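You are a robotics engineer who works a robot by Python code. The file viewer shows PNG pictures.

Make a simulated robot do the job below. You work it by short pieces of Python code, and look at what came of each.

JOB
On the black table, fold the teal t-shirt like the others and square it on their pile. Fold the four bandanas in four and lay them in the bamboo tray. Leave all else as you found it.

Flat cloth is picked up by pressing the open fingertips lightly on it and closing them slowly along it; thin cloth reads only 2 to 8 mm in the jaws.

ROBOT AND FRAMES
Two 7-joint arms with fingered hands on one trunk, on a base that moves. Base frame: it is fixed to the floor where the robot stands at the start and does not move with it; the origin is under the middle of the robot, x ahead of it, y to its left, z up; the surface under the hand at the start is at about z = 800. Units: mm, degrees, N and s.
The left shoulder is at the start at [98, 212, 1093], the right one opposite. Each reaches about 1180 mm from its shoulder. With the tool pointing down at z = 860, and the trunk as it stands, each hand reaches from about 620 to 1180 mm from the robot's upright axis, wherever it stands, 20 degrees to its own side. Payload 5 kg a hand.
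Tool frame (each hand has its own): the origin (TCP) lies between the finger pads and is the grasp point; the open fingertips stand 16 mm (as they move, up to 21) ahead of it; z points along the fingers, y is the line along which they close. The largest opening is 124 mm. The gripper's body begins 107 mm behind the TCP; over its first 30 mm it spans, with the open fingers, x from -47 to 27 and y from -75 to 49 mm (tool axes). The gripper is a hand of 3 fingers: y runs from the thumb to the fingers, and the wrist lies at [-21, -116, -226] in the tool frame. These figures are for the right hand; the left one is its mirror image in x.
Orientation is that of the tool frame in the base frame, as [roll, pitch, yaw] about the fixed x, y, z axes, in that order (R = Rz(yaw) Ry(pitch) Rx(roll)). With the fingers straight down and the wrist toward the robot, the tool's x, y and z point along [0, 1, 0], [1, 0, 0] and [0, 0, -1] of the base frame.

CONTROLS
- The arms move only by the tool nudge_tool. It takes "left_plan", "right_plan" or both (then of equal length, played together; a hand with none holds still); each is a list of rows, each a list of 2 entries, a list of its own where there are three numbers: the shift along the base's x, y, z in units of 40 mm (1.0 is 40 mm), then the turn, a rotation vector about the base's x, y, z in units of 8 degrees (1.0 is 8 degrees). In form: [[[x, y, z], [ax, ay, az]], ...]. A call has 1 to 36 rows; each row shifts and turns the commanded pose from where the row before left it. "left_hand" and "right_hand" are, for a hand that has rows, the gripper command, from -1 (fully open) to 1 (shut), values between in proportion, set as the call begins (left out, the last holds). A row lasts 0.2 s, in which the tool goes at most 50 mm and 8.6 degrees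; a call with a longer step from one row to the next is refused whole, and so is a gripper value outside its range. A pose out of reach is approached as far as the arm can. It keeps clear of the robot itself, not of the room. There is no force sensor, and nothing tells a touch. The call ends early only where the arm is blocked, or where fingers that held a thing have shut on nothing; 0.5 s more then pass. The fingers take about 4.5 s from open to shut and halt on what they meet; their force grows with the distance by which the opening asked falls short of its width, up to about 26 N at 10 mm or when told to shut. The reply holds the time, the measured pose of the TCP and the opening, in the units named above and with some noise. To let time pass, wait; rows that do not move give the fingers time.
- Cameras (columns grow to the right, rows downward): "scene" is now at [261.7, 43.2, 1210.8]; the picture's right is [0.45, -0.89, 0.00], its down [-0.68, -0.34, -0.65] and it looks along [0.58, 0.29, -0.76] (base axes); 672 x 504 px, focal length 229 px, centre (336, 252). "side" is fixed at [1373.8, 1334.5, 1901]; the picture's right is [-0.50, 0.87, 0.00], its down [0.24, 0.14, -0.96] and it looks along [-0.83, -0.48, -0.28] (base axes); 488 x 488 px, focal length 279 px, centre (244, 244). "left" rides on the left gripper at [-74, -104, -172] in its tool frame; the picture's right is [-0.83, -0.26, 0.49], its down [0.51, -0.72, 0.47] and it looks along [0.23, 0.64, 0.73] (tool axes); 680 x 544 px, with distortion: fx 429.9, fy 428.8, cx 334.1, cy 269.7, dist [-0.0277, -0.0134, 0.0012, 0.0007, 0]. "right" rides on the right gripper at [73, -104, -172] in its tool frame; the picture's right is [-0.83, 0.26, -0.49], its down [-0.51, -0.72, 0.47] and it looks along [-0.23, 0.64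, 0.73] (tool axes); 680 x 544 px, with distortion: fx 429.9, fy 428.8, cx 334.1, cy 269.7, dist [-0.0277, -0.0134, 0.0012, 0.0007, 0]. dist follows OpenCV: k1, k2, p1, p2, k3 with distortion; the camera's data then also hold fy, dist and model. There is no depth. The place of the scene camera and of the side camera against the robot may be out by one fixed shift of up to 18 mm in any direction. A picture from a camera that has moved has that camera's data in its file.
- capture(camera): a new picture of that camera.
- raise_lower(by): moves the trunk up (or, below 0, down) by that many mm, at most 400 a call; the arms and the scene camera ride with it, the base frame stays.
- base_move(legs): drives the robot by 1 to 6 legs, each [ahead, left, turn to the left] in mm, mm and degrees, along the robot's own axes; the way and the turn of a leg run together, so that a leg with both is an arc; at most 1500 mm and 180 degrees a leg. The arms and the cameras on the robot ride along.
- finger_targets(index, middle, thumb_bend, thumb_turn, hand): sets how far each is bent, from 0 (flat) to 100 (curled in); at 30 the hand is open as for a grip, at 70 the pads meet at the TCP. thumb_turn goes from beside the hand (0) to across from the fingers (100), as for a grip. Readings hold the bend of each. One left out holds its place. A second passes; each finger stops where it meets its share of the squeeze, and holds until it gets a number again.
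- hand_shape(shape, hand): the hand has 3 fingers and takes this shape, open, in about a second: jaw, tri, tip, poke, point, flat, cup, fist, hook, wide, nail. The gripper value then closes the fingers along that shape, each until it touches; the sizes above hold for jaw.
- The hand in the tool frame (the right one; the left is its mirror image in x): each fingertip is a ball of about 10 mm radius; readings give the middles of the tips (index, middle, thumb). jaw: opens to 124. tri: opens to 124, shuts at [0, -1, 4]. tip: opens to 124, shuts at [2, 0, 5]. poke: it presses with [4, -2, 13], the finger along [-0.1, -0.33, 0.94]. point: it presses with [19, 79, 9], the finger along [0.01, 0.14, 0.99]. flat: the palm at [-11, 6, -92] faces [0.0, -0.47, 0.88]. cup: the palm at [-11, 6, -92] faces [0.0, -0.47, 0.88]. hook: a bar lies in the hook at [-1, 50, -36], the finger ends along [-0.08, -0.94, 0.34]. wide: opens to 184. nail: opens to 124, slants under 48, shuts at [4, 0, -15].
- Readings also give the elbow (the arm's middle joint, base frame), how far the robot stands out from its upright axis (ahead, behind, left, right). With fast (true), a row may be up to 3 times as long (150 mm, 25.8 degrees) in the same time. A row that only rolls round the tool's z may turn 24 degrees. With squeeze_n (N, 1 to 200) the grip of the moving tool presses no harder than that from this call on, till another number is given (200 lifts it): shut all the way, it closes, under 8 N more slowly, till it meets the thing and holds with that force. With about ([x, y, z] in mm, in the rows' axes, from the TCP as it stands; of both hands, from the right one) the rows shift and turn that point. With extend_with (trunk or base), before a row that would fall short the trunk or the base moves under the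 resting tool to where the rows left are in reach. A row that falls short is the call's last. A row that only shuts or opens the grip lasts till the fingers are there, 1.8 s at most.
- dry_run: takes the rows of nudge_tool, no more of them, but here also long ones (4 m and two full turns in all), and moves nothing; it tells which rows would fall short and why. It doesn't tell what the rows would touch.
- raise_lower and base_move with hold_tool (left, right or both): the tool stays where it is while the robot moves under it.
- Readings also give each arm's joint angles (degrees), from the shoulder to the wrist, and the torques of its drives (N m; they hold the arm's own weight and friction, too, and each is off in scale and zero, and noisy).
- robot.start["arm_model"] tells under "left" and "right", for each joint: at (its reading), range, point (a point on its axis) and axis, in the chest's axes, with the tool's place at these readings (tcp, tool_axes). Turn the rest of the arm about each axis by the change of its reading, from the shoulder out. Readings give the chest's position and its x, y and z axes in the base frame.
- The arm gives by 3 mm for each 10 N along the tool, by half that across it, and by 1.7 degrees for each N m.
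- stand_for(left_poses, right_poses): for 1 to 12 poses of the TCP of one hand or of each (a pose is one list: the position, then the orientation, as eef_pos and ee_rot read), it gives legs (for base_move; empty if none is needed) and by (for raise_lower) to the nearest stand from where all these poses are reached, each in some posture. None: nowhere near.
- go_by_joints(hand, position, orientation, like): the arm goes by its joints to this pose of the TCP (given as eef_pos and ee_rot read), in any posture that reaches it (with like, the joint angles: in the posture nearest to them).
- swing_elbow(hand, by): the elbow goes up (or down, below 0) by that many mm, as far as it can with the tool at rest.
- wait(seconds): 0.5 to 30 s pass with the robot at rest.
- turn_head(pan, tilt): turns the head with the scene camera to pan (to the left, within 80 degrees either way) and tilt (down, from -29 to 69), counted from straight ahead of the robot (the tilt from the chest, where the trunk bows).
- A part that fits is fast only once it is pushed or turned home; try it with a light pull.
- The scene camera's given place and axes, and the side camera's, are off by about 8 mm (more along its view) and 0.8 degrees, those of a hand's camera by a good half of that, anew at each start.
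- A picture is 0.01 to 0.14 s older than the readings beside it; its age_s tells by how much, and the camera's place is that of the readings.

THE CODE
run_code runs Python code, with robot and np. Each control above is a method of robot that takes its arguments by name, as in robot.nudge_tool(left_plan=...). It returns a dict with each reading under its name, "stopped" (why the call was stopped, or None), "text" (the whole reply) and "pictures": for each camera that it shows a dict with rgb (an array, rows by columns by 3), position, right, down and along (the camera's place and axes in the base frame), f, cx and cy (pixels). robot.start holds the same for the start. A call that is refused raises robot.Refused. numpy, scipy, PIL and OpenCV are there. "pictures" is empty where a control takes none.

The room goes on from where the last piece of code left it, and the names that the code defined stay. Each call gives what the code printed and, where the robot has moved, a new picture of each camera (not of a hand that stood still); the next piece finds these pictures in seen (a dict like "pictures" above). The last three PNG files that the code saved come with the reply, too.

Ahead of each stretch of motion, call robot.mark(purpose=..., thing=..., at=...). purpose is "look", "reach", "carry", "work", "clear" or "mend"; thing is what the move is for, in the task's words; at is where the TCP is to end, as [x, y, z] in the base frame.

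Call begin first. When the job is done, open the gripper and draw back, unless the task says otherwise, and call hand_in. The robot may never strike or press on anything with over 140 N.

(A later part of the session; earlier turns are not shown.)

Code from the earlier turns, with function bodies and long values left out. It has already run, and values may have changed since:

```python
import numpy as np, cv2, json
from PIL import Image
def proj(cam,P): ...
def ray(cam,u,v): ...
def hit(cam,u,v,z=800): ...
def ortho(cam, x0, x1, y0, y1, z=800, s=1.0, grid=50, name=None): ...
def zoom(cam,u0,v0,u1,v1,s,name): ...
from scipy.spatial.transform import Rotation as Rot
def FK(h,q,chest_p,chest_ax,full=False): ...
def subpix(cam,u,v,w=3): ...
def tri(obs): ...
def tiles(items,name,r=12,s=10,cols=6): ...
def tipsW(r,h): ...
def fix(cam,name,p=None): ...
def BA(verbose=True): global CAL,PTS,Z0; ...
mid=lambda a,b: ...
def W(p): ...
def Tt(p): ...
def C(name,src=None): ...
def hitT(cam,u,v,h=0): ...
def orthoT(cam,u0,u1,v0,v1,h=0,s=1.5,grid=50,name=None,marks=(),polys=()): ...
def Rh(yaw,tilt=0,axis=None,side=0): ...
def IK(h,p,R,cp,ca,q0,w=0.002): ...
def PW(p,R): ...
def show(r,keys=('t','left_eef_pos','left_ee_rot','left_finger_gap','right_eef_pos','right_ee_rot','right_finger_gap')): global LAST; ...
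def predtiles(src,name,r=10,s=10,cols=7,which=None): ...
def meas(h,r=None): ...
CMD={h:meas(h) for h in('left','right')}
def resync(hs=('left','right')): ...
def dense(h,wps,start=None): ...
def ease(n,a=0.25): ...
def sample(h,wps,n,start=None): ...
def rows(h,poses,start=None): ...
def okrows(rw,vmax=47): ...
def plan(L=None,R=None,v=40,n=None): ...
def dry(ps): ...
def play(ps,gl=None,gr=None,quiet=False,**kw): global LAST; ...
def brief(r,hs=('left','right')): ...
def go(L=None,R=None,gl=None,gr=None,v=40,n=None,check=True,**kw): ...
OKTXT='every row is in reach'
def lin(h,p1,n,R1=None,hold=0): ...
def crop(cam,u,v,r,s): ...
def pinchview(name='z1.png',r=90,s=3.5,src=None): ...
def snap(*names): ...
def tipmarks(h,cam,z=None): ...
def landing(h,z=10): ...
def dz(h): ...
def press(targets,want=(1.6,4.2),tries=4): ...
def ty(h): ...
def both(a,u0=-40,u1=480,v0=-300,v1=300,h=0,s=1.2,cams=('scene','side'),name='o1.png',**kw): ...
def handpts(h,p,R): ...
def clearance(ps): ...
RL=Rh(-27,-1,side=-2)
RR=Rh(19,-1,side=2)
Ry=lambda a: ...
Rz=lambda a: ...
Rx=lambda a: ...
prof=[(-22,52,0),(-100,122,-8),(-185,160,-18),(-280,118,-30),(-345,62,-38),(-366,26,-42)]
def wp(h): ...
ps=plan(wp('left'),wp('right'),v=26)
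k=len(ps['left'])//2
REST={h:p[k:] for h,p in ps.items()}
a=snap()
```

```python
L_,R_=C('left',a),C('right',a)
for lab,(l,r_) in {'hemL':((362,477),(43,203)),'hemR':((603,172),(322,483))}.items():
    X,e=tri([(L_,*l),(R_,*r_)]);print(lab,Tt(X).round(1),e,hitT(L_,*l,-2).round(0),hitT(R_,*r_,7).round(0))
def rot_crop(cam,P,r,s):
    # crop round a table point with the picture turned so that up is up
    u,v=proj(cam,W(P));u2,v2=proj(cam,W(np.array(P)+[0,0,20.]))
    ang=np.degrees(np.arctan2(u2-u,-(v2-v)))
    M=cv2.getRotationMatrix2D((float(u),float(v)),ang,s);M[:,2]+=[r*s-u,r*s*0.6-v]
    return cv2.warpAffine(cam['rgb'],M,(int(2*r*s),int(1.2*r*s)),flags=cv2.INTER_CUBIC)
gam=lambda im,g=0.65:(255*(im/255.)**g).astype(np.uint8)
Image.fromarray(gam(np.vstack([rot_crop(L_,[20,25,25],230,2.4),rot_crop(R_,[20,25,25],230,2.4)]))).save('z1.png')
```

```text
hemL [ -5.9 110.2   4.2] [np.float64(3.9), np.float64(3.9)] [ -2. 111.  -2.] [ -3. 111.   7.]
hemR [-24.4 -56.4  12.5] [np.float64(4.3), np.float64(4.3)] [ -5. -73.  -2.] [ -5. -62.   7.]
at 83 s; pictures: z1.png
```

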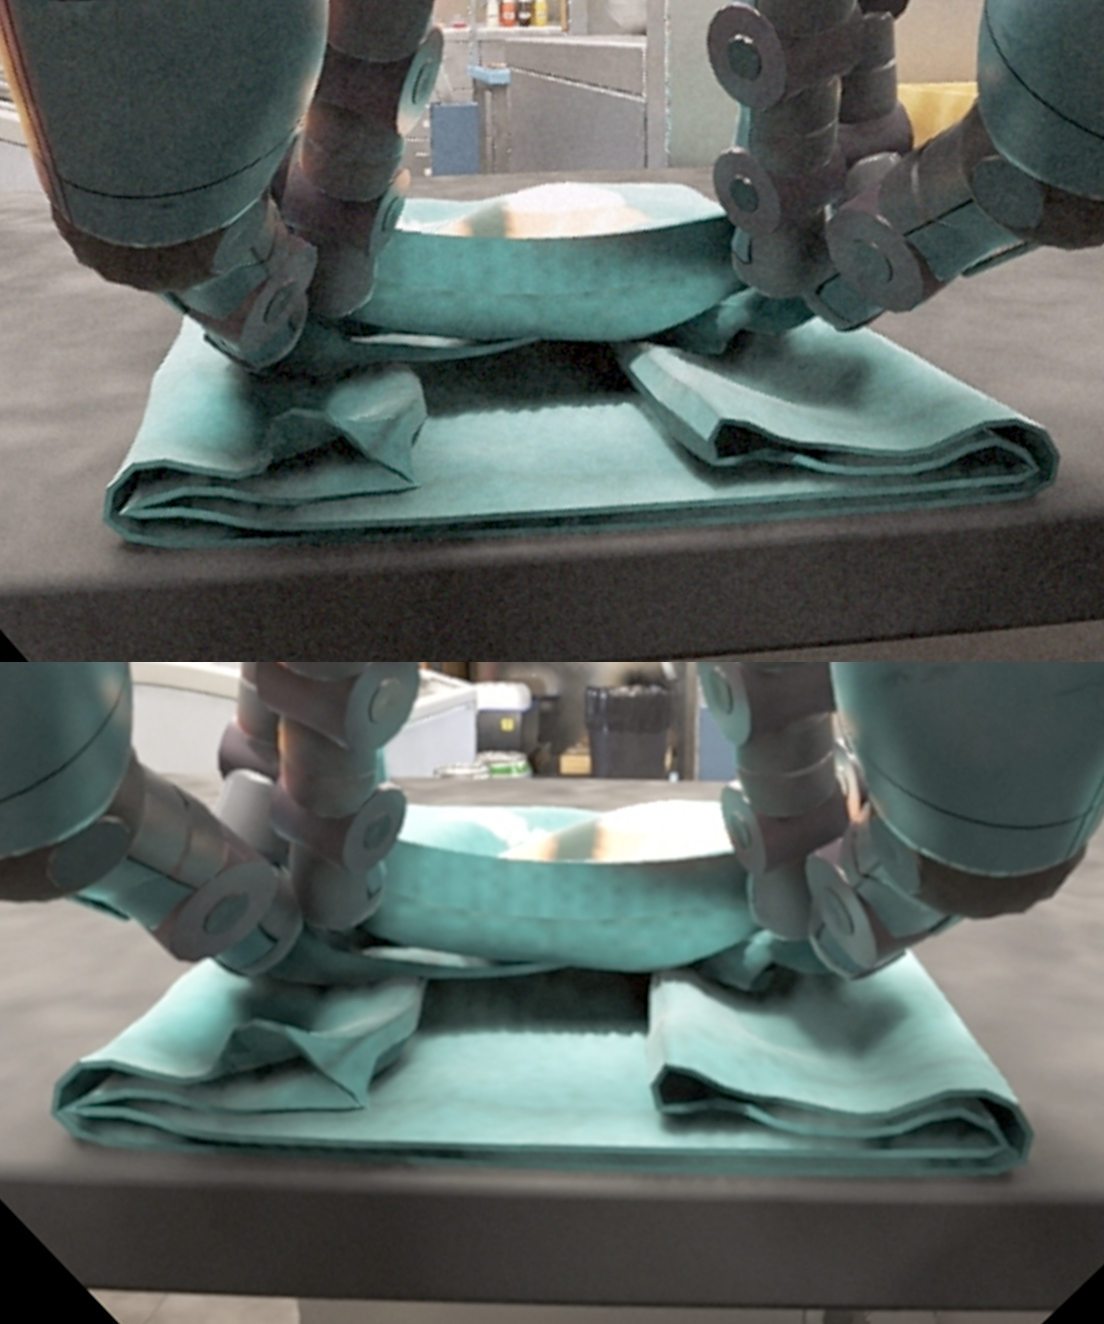

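```python
r=play({h:lin(h,CMD[h][0]+[-10,0.5,-4],2) for h in('left','right')},quiet=True)
robot.mark(purpose='clear',thing='teal t-shirt',at=list(W([-30,82,36])))
ps={}
for h in('left','right'):
    p,R=CMD[h]
    ps[h]=lin(h,p+[-2,0,1],2)+sample(h,[(p+[-20,0,-1],Ry(10)@R),(p+[-42,0,0],Ry(16)@R)],6,start=(p+[-2,0,1],R))
print(dry(ps))
r=play(ps,0.76,0.76)
a=snap()
Image.fromarray(gam(np.vstack([rot_crop(C('left',a),[10,25,25],200,2.7),rot_crop(C('right',a),[10,25,25],200,2.7)]))).save('z1.png')
```

```text
every row is in reach
left fingertips at the last pose, as now bent (base frame): [[405.0, 241.0, 831.0], [411.0, 263.0, 835.0], [394.0, 255.0, 829.0]]
right fingertips at the last pose, as now bent (base frame): [[419.0, 147.0, 839.0], [428.0, 123.0, 842.0], [415.0, 133.0, 837.0]]
t86.3 left T [-31.3  81.3  34. ] dev [-0.3 -0.9  0.5] [-0.1  0.1 -0.1] gap 13.9 bend [65.0, 65.0, 66.0, 100.0] tips [[-18.9, 65.6, 34.7], [-9.0, 87.8, 38.5], [-45.1, 90.4, 23.3]] q [-2, 34, -26, 140, -7, -50, 18] elb [-537.  445.  123.]
t86.3 right T [-30.1 -33.2  41.9] dev [-0.1 -1.  -0.1] [ 0.1 -0.2 -0.2] gap 15.0 bend [65.0, 65.0, 65.0, 100.0] tips [[-15.1, -19.2, 43.7], [-8.7, -41.7, 45.3], [-45.2, -39.1, 31.1]] q [79, 40, -118, 138, -22, -90, 94] elb [ -90. -509.  302.]
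at 86 s; pictures: scene, right, left, side, z1.png
```

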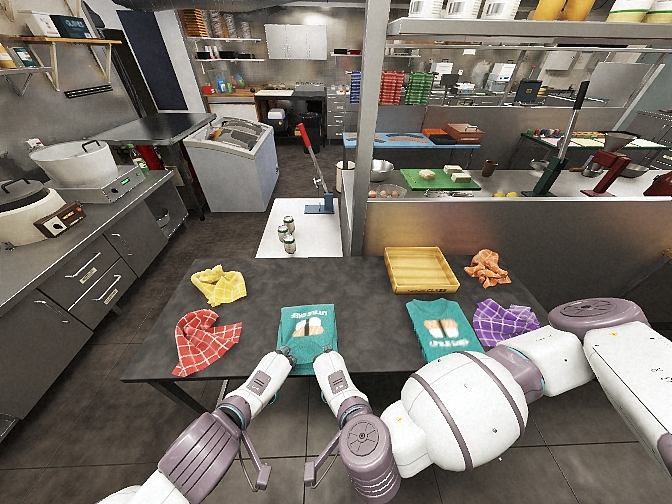

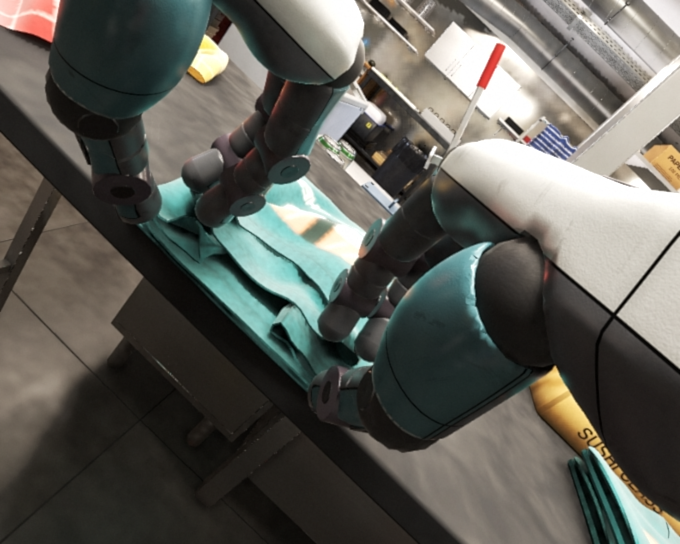

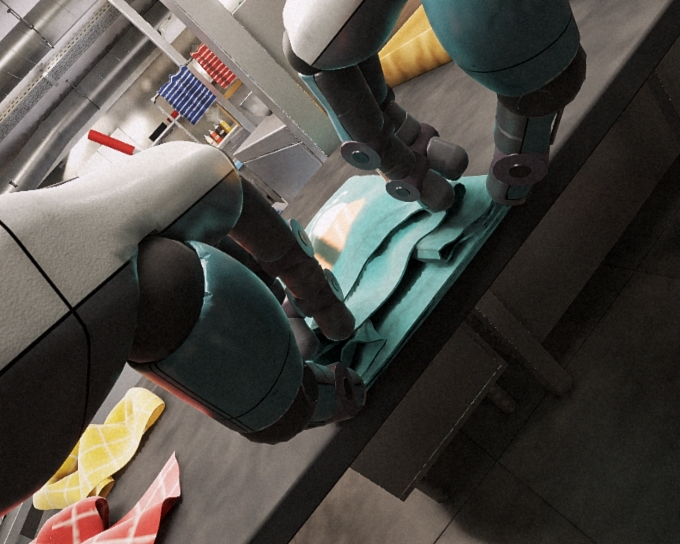

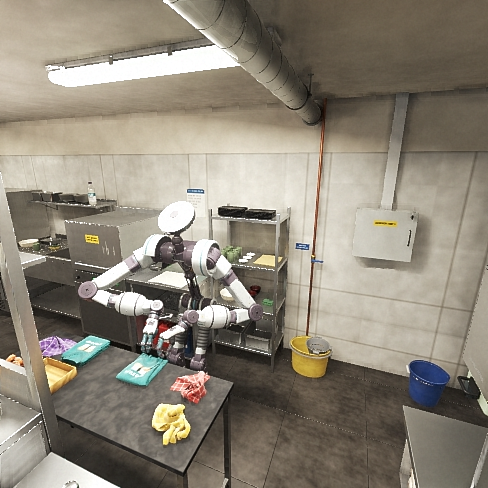

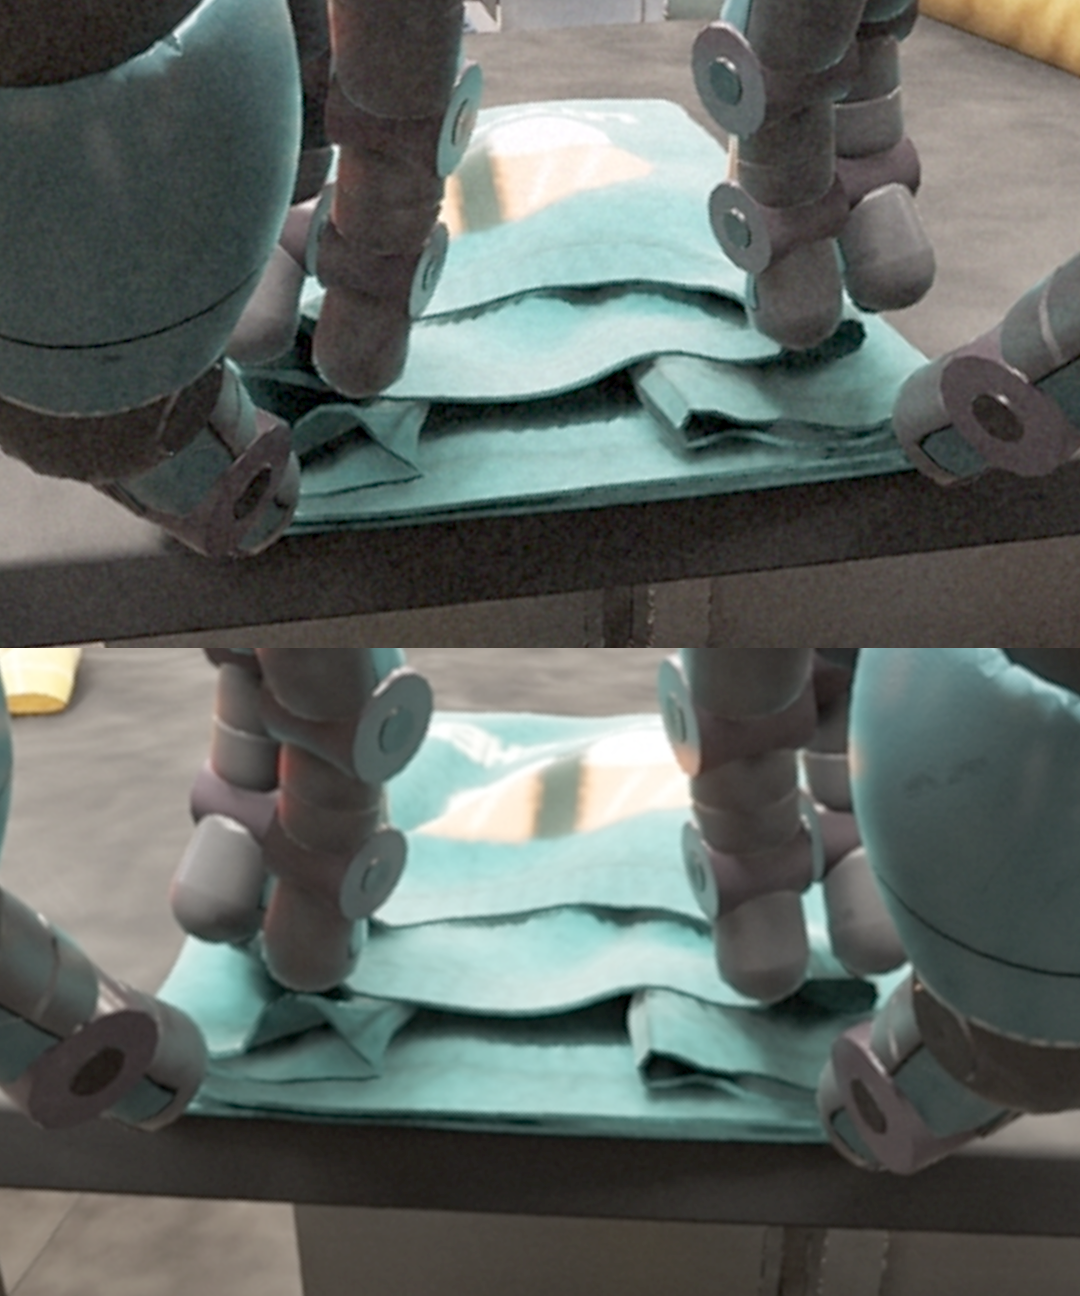

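```python
robot.mark(purpose='reach',thing='teal t-shirt, to turn it collar away',at=list(W([100,20,110])))
ps=plan([([-30,110,70],Ry(-20)@Rh(-28)),([30,230,130],Rh(-35,8)),([110,290,150],Rh(-40,0))],
        [([-25,-40,75],Ry(-20)@Rh(22)),([30,-30,125],Rh(50,8)),([100,20,125],Rh(90,0))],v=40)
print(len(ps['left']),dry(ps),clearance(ps))
# can the right hand then make the half turn?
test=ps['right'][-1:]+[(np.array([100,27,0.]),Rh(90))]+[(np.array([100+90*min(1,i/6),27-67*i/12,0.]),Rh(90-15*i)) for i in range(1,13)]
print(robot.dry_run(right_plan=rows('right',ps['right'][2::3]+test))['text'])
```

```text
12 left hand would fall short: row 3, 4 (row 3: joint 4 at its end (1 is at the shoulder); short by 23.0 mm and 2.0 degrees; another posture of the arm reaches the last pose; with extend_with the robot looks for a place from which the rows are in reach)
left fingertips at the last pose, as now bent (base frame): [[518.0, 460.0, 946.0], [531.0, 480.0, 946.0], [492.0, 485.0, 947.0]]
right fingertips at the last pose, as now bent (base frame): [[528.0, 223.0, 921.0], [551.0, 226.0, 921.0], [542.0, 188.0, 922.0]] [34, 51, 65, 83, 102, 119, 132, 138, 137, 136, 136, 136]
every row is in reach
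right fingertips at the last pose, as now bent (base frame): [[647.0, 145.0, 796.0], [624.0, 142.0, 796.0], [634.0, 180.0, 797.0]]
at 86 s; pictures: scene, side
```

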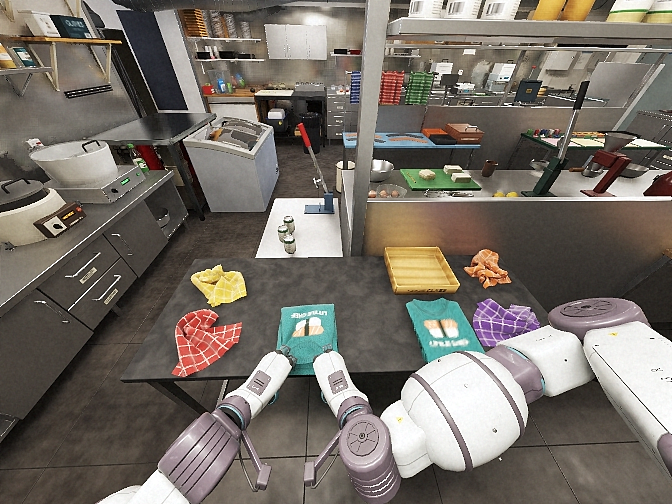

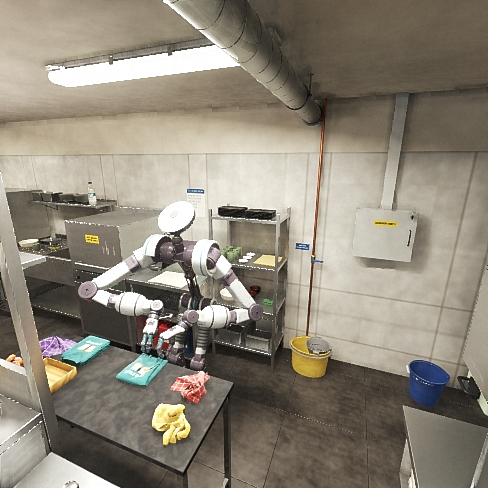

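```python
ps=plan([([-22,95,60],Ry(-22)@Rh(-30)),([70,190,105],Rh(-42,10)),([200,270,140],Rh(-40,0))],
        [([-22,-38,72],Ry(-20)@Rh(22)),([40,-30,115],Rh(50,8)),([100,20,115],Rh(90,0))],v=40)
t=dry(ps);print(t)
if t.startswith(OKTXT):
    r=play(ps,0.5,-1)
    r=robot.hand_shape(shape='wide',hand='right');LAST=r;brief(r,['right'])
    a=snap()
    both(a,u0=-60,u1=300,v0=-130,v1=180,s=1.55,h=15,cams=('scene','side','right'))
```

```text
every row is in reach
left fingertips at the last pose, as now bent (base frame): [[610.0, 453.0, 937.0], [623.0, 474.0, 937.0], [584.0, 479.0, 938.0]]
right fingertips at the last pose, as now bent (base frame): [[528.0, 223.0, 911.0], [551.0, 226.0, 911.0], [541.0, 188.0, 912.0]]
t91.6 left T [199.5 268.2 140.4] dev [-0.5 -1.8  0.4] [ 0.1  0.  -0. ] gap 28.3 bend [60.0, 60.0, 61.0, 100.0] tips [[213.6, 246.1, 135.4], [228.4, 265.0, 135.2], [179.6, 285.3, 136.5]] q [48, 54, -28, 110, 66, -68, -7] elb [-253.  569.  268.]
t91.6 right T [ 99.8  19.1 115.5] dev [-0.2 -0.9  0.5] [ 0.1 -0.1  0.1] gap 119.3 bend [30.0, 30.0, 13.0, 99.0] tips [[90.4, 88.4, 111.6], [115.9, 89.9, 110.5], [99.6, -54.0, 112.9]] q [75, 37, -70, 111, 79, -64, -25] elb [ -77. -490.  298.]
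t92.5 right T [ 99.6  19.3 115. ] dev [-0.4 -0.7  0. ] [ 0.1 -0.1 -0. ] gap 181.9 bend [15.0, 17.0, 0.0, 100.0] tips [[90.9, 118.9, 133.3], [114.9, 119.3, 132.1], [99.4, -82.3, 133.3]] q [75, 37, -70, 111, 79, -63, -25] elb [ -77. -491.  297.]
at 92 s; pictures: scene, right, left, side, o1.png
```

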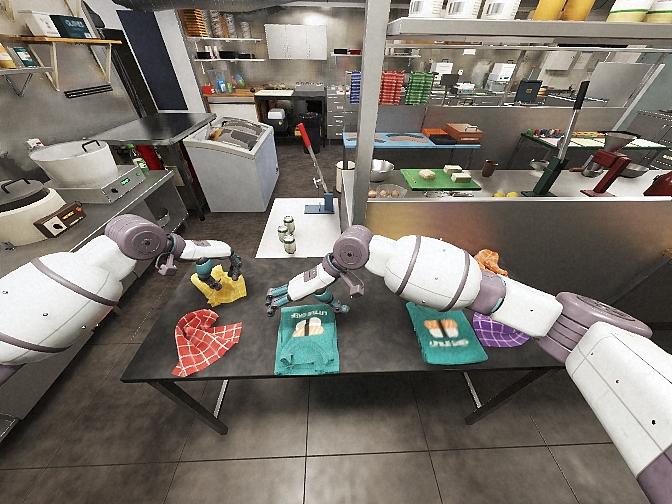

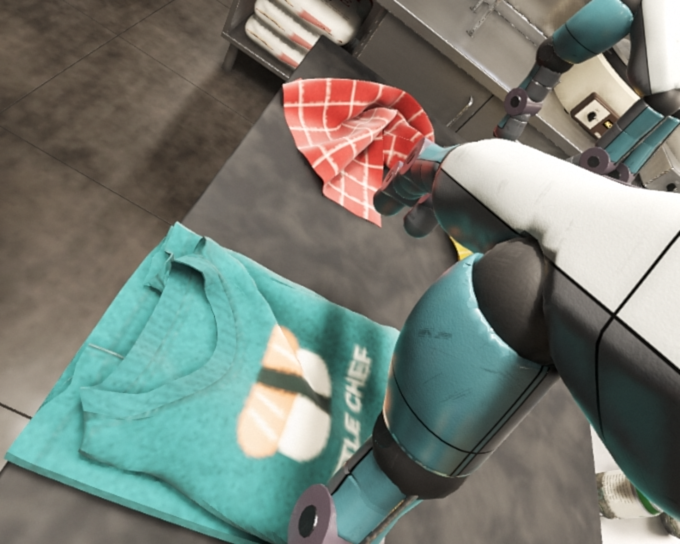

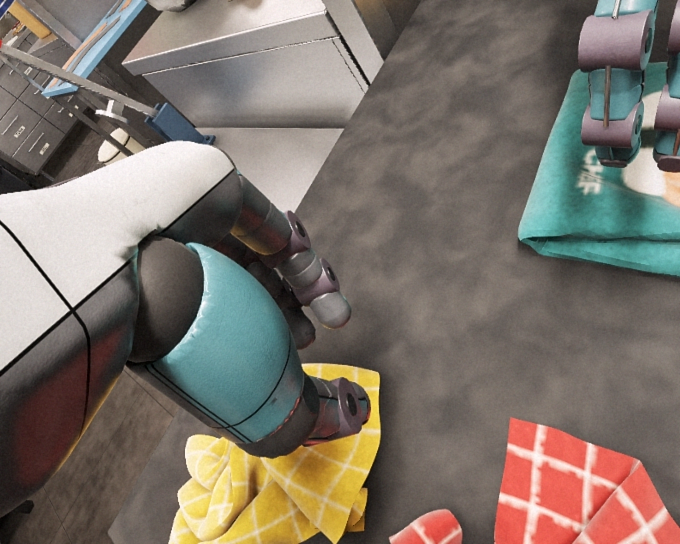

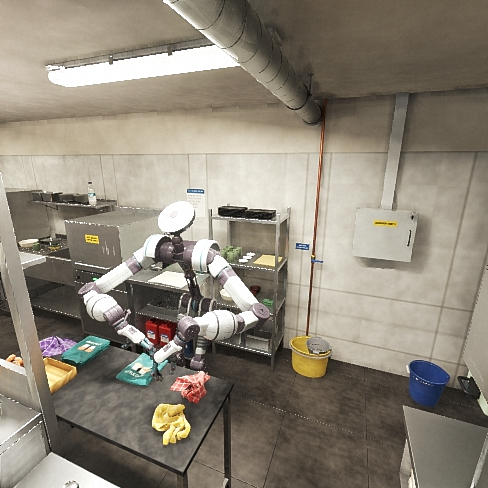

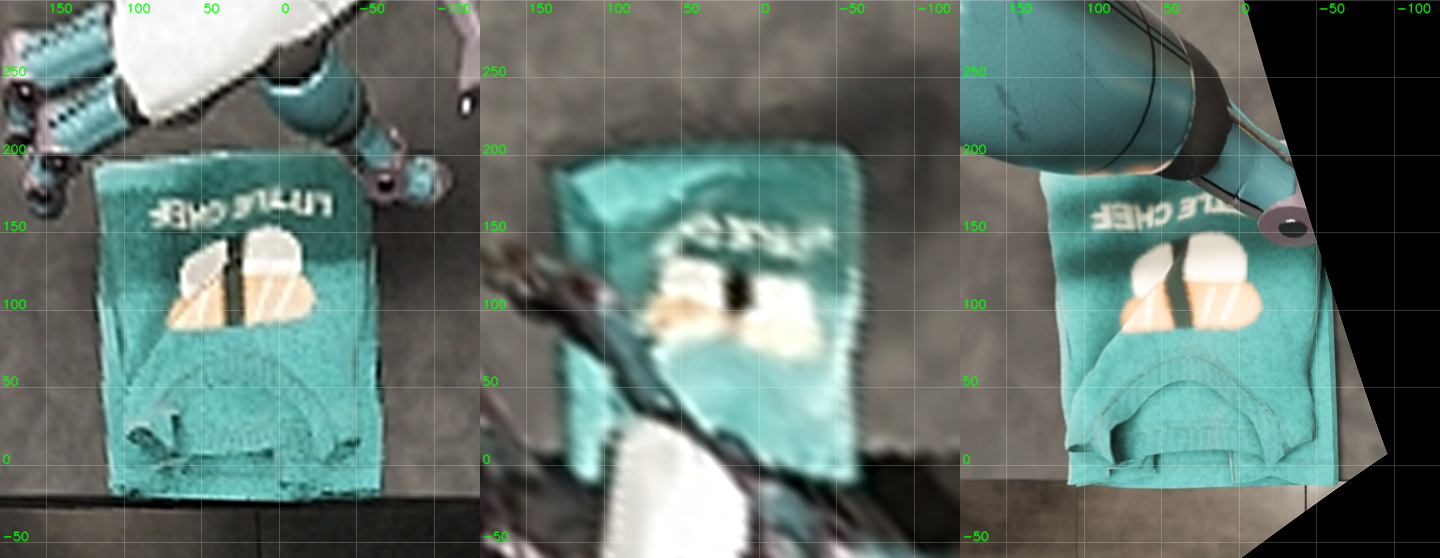

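```python
robot.mark(purpose='reach',thing='teal t-shirt, to turn it collar away',at=list(W([92,29,3])))
r=go(R=[([92,29.5,50],Rh(92.5)),([92,29.5,1],Rh(92.5))],v=22,check=False)
r=play({'right':lin('right',[92,29.5,5],3,hold=1)},None,-0.84)
print(r['right_shape'])
a=snap('scene','left','right')
Image.fromarray(np.hstack([crop(a['scene'],310,330,55,6),crop(a['left'],570,170,110,3)])).save('z1.png')
```

```text
t94.3 right T [91.5 28.6  1.1] dev [-0.5 -0.9  0.1] [ 0.1  0.1 -0.1] gap 183.5 bend [15.0, 16.0, 0.0, 100.0] tips [[78.8, 129.9, 19.8], [103.3, 129.5, 18.9], [96.1, -75.0, 21.3]] q [69, 34, -74, 104, 76, -57, -34] elb [ -97. -473.  251.]
t95.7 right T [91.  28.2  4.9] dev [-1.  -1.3 -0.1] [-0.   0.1 -0.1] gap 169.7 bend [24.0, 22.0, 0.0, 100.0] tips [[79.0, 113.5, 12.8], [103.6, 118.7, 15.3], [94.6, -59.5, 14.2]] q [69, 35, -74, 104, 76, -58, -33] elb [ -97. -473.  252.]
wide
at 96 s; pictures: scene, right, side, z1.png
```

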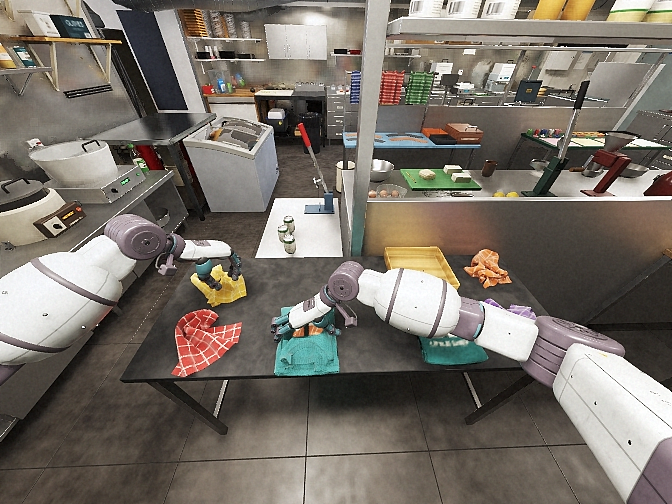

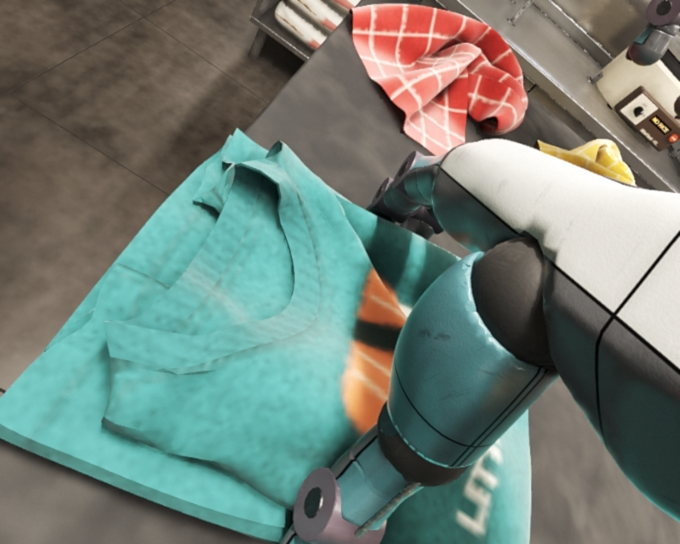

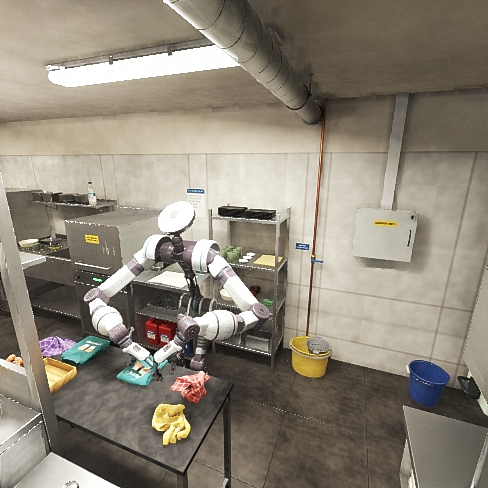

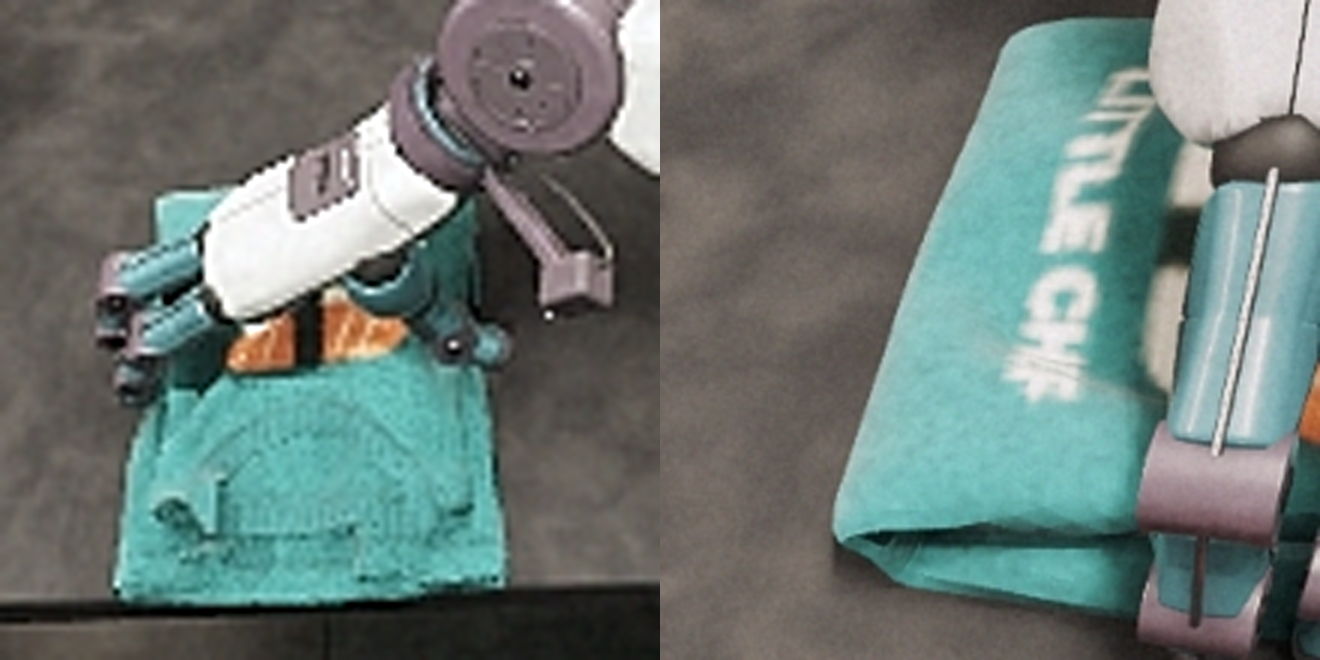

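```python
robot.mark(purpose='work',thing='teal t-shirt, turn it collar away',at=list(W([175,-50,7])))
ps=plan(None,[([125,26,7],Rh(84)),([155,15,7],Rh(45)),([170,-15,7],Rh(-25)),([175,-50,7],Rh(-90))],n=36)
print(dry(ps))
r=play({'right':ps['right'][:14]});REST={'right':ps['right'][14:]}
```

```text
every row is in reach
right fingertips at the last pose, as now bent (base frame): [[646.0, 62.0, 818.0], [621.0, 56.0, 818.0], [609.0, 241.0, 820.0]]
t99.5 right T [160.6   7.7   6.8] dev [-0.2 -0.5 -0.2] [ 0.3 -0.1  0.1] gap 168.8 bend [21.0, 21.0, 0.0, 100.0] tips [[237.8, 55.7, 17.4], [251.0, 34.6, 16.9], [74.8, -35.6, 19.7]] q [57, 31, -63, 110, 24, -70, 41] elb [-144. -452.  187.]
at 100 s; pictures: scene, right, side
```

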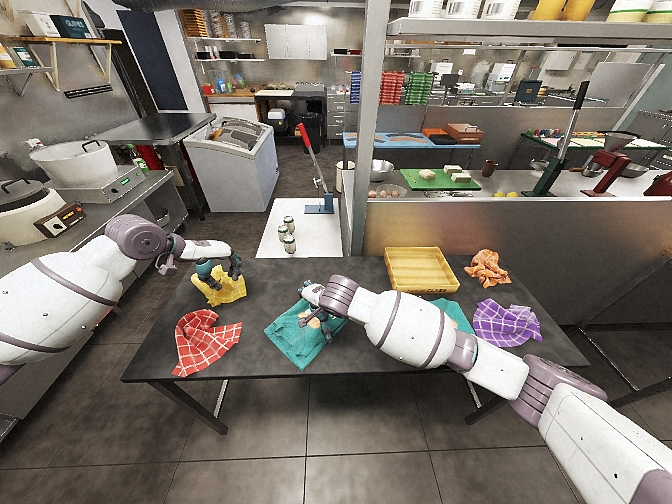

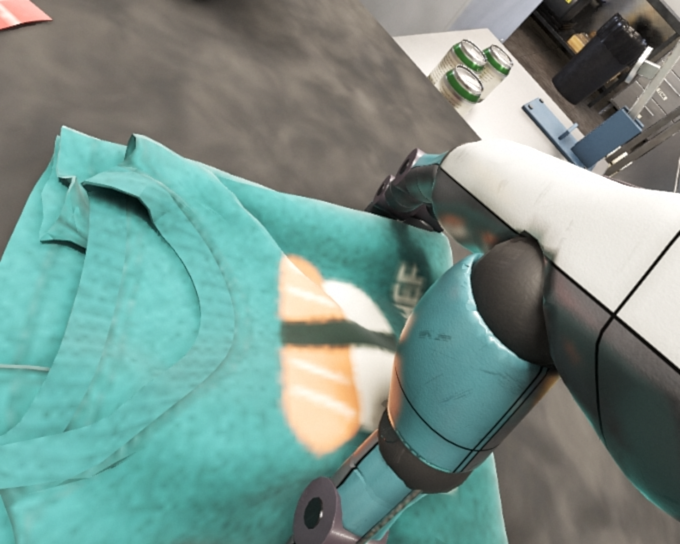

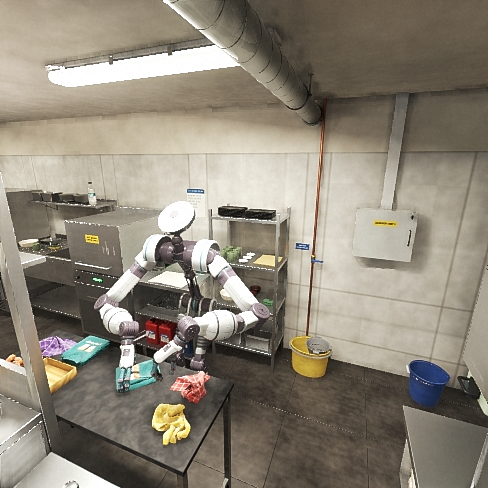

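```python
both(seen,u0=-60,u1=320,v0=-140,v1=200,s=2,h=12,cams=('scene','right'),marks=landing('right'))
```

```text
at 100 s; pictures: o1.png
```

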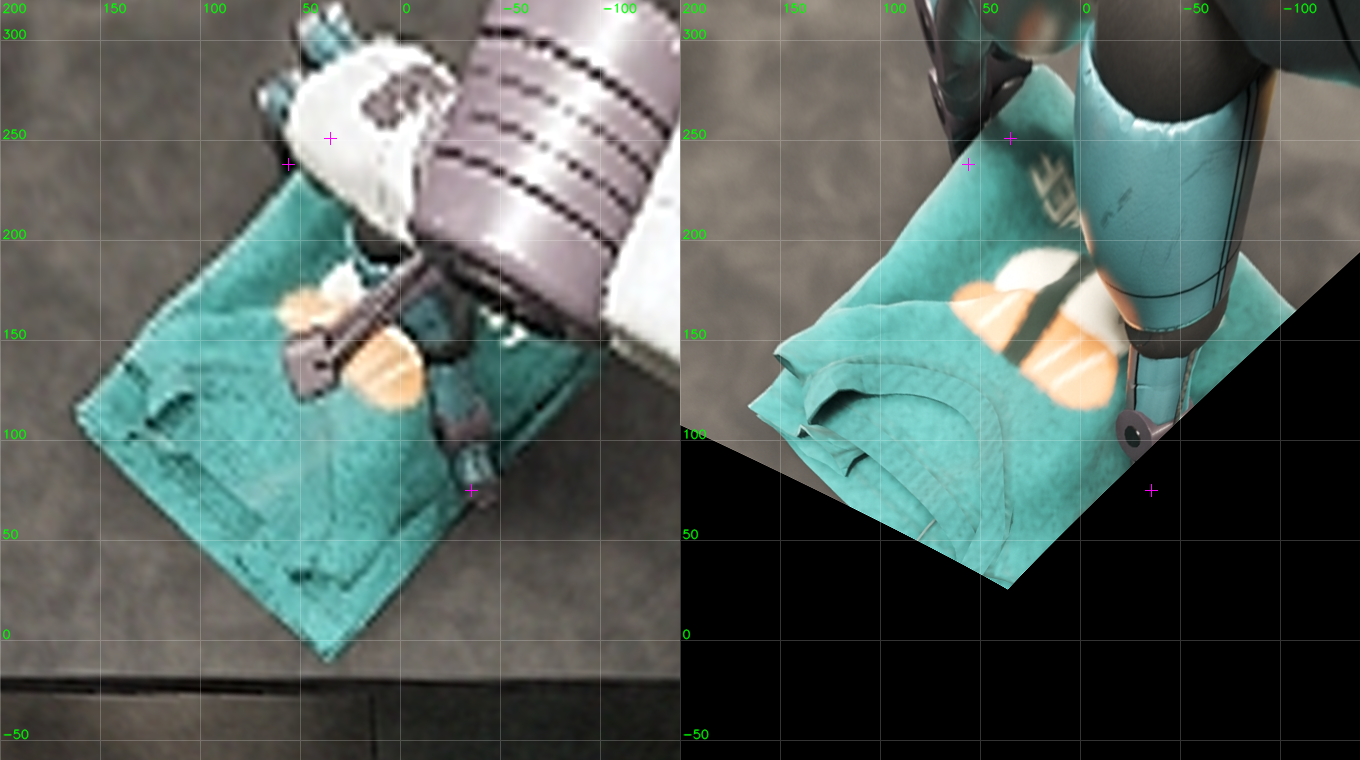

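```python
r=play({'right':lin('right',CMD['right'][0]+[0,0,2.5],3)},None,-0.70)
p0,R0=CMD['right'];c0=np.array([135,27,0.]);off=p0-c0
tot=-135
S=ease(22,0.15)
pp=[(c0+np.array([15,-25,0])*s+Rz(tot*s)@off,Rz(tot*s)@R0) for s in S]
print(dry({'right':pp}))
r=play({'right':pp[:11]});REST={'right':pp[11:]}
a=snap('scene','right')
both(a,u0=-60,u1=320,v0=-160,v1=200,s=2,h=12,cams=('scene','right'),marks=landing('right'))
```

```text
t100.9 right T [160.4   7.1  11.7] dev [-0.4 -1.1  2.2] [ 0.1 -0.2  0.2] gap 145.5 bend [31.0, 27.0, 38.0, 98.0] tips [[222.7, 47.6, 13.0], [238.0, 29.3, 13.7], [96.2, -25.1, 12.3]] q [58, 31, -63, 111, 25, -70, 41] elb [-142. -452.  189.]
right hand would fall short: row 18, 19, 20, 21 (row 18: joint 2, 6 at its end (1 is at the shoulder); short by 3.0 mm and 4.0 degrees; another posture of the arm reaches the last pose; with extend_with the robot looks for a place from which the rows are in reach)
right fingertips at the last pose, as now bent (base frame): [[555.0, 110.0, 810.0], [530.0, 111.0, 812.0], [573.0, 262.0, 812.0]]
t103.9 right T [135.7 -17.2  11.6] dev [ 0.7 -0.7  2.1] [-0.3 -0.7  0.1] gap 142.7 bend [28.0, 26.0, 9.0, 98.0] tips [[199.6, -62.5, 13.5], [187.7, -81.8, 12.9], [75.4, 36.2, 13.7]] q [48, 15, -56, 108, -6, -115, 89] elb [-173. -329.  113.]
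at 104 s; pictures: scene, right, side, o1.png
```

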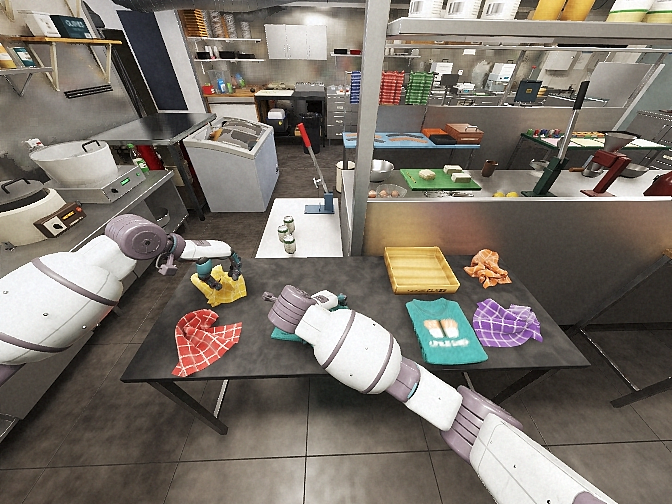

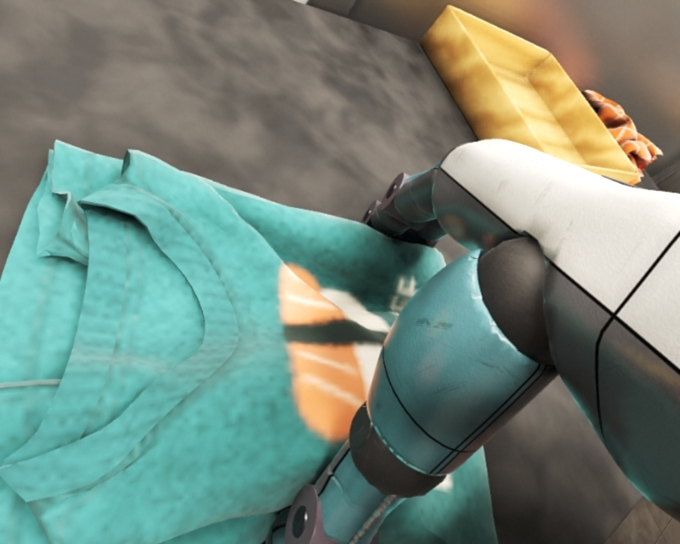

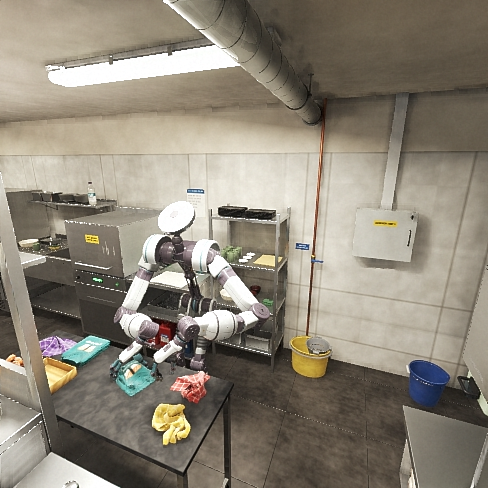

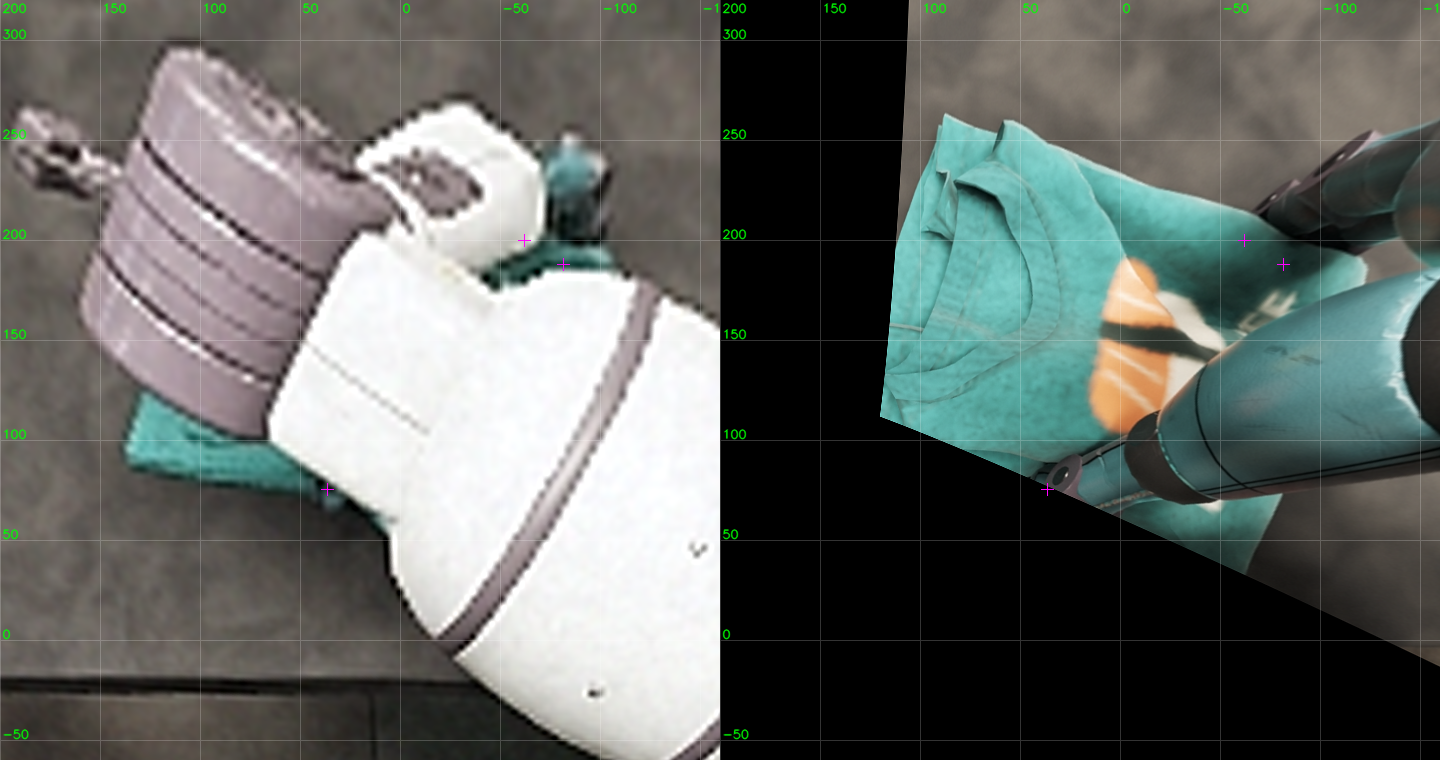

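```python
r=robot.swing_elbow(hand='right',by=300);LAST=r;brief(r,['right'])
p0,R0=CMD['right'];c0=np.array([145,12,0.]);off=p0-c0+[0,0,2.5]
tot=-68
pp=[(c0+np.array([20,-30,0])*s+Rz(tot*s)@off,Rz(tot*s)@R0) for s in ease(12,0.2)]
t=dry({'right':pp});print(t)
if t.startswith(OKTXT):
    r=play({'right':pp})
a=snap('scene','right','side')
both(a,u0=-60,u1=340,v0=-200,v1=160,s=1.35,h=12,cams=('scene','right','side'),marks=landing('right'))
```

```text
t107.0 right T [134.7 -17.8  10.9] dev [-0.2 -1.3  1.4] [-0.5 -0.5  0.2] gap 142.7 bend [28.0, 26.0, 8.0, 98.0] tips [[198.8, -63.1, 12.7], [187.0, -82.3, 12.3], [74.4, 35.5, 13.0]] q [98, 20, -114, 108, 45, -96, 139] elb [  31. -362.  411.]
right hand would fall short: row 9, 10, 11 (row 9: joint 6, 7 at its end (1 is at the shoulder); short by 1.0 mm and 4.0 degrees; another posture of the arm reaches the last pose; with extend_with the robot looks for a place from which the rows are in reach)
right fingertips at the last pose, as now bent (base frame): [[572.0, 95.0, 814.0], [549.0, 96.0, 814.0], [593.0, 253.0, 816.0]]
at 107 s; pictures: scene, side, o1.png
```

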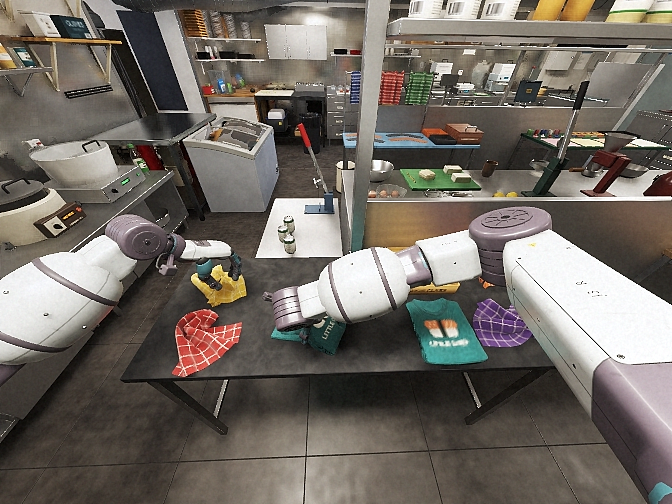

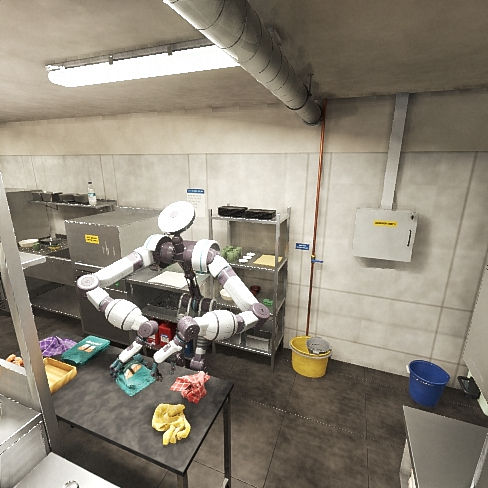

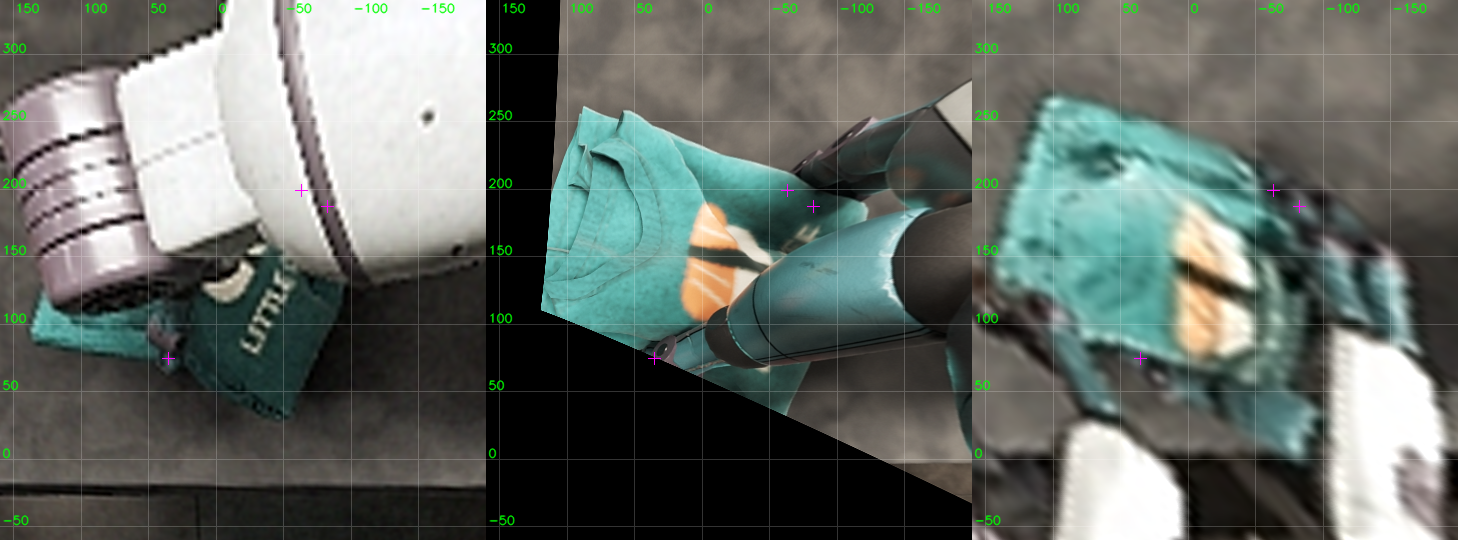

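```python
for tot in(-64,-60,-56,-52,-48):
    pp=[(c0+np.array([25,-55,0])*s+Rz(tot*s)@off,Rz(tot*s)@R0) for s in ease(12,0.2)]
    t=dry({'right':pp});print(tot,t[:120])
    if t.startswith(OKTXT): break
r=play({'right':pp})
a=snap('scene','right','side')
both(a,u0=-60,u1=340,v0=-200,v1=160,s=1.35,h=12,cams=('scene','right','side'),marks=landing('right'))
```

```text
-64 right hand would fall short: row 10, 11 (row 10: joint 6, 7 at its end (1 is at the shoulder); short by 2.0 mm and 5.0 d
-60 right hand would fall short: row 11 (row 11: joint 6, 7 at its end (1 is at the shoulder); short by 2.0 mm and 5.0 degre
-56 every row is in reach
right fingertips at the last pose, as now bent (base frame): [[599.0, 66.0, 814.0], [577.0, 61.0, 
t109.7 right T [141.5 -51.7  11.8] dev [ 0.8 -1.1 -0.2] [-0.   0.5  2.3] gap 142.4 bend [28.0, 27.0, 8.0, 98.0] tips [[142.7, -130.1, 12.8], [120.1, -129.8, 11.7], [149.0, 28.4, 14.8]] q [88, 19, -96, 93, 64, -115, 172] elb [  13. -349.  339.]
at 111 s; pictures: scene, right, side, o1.png
```

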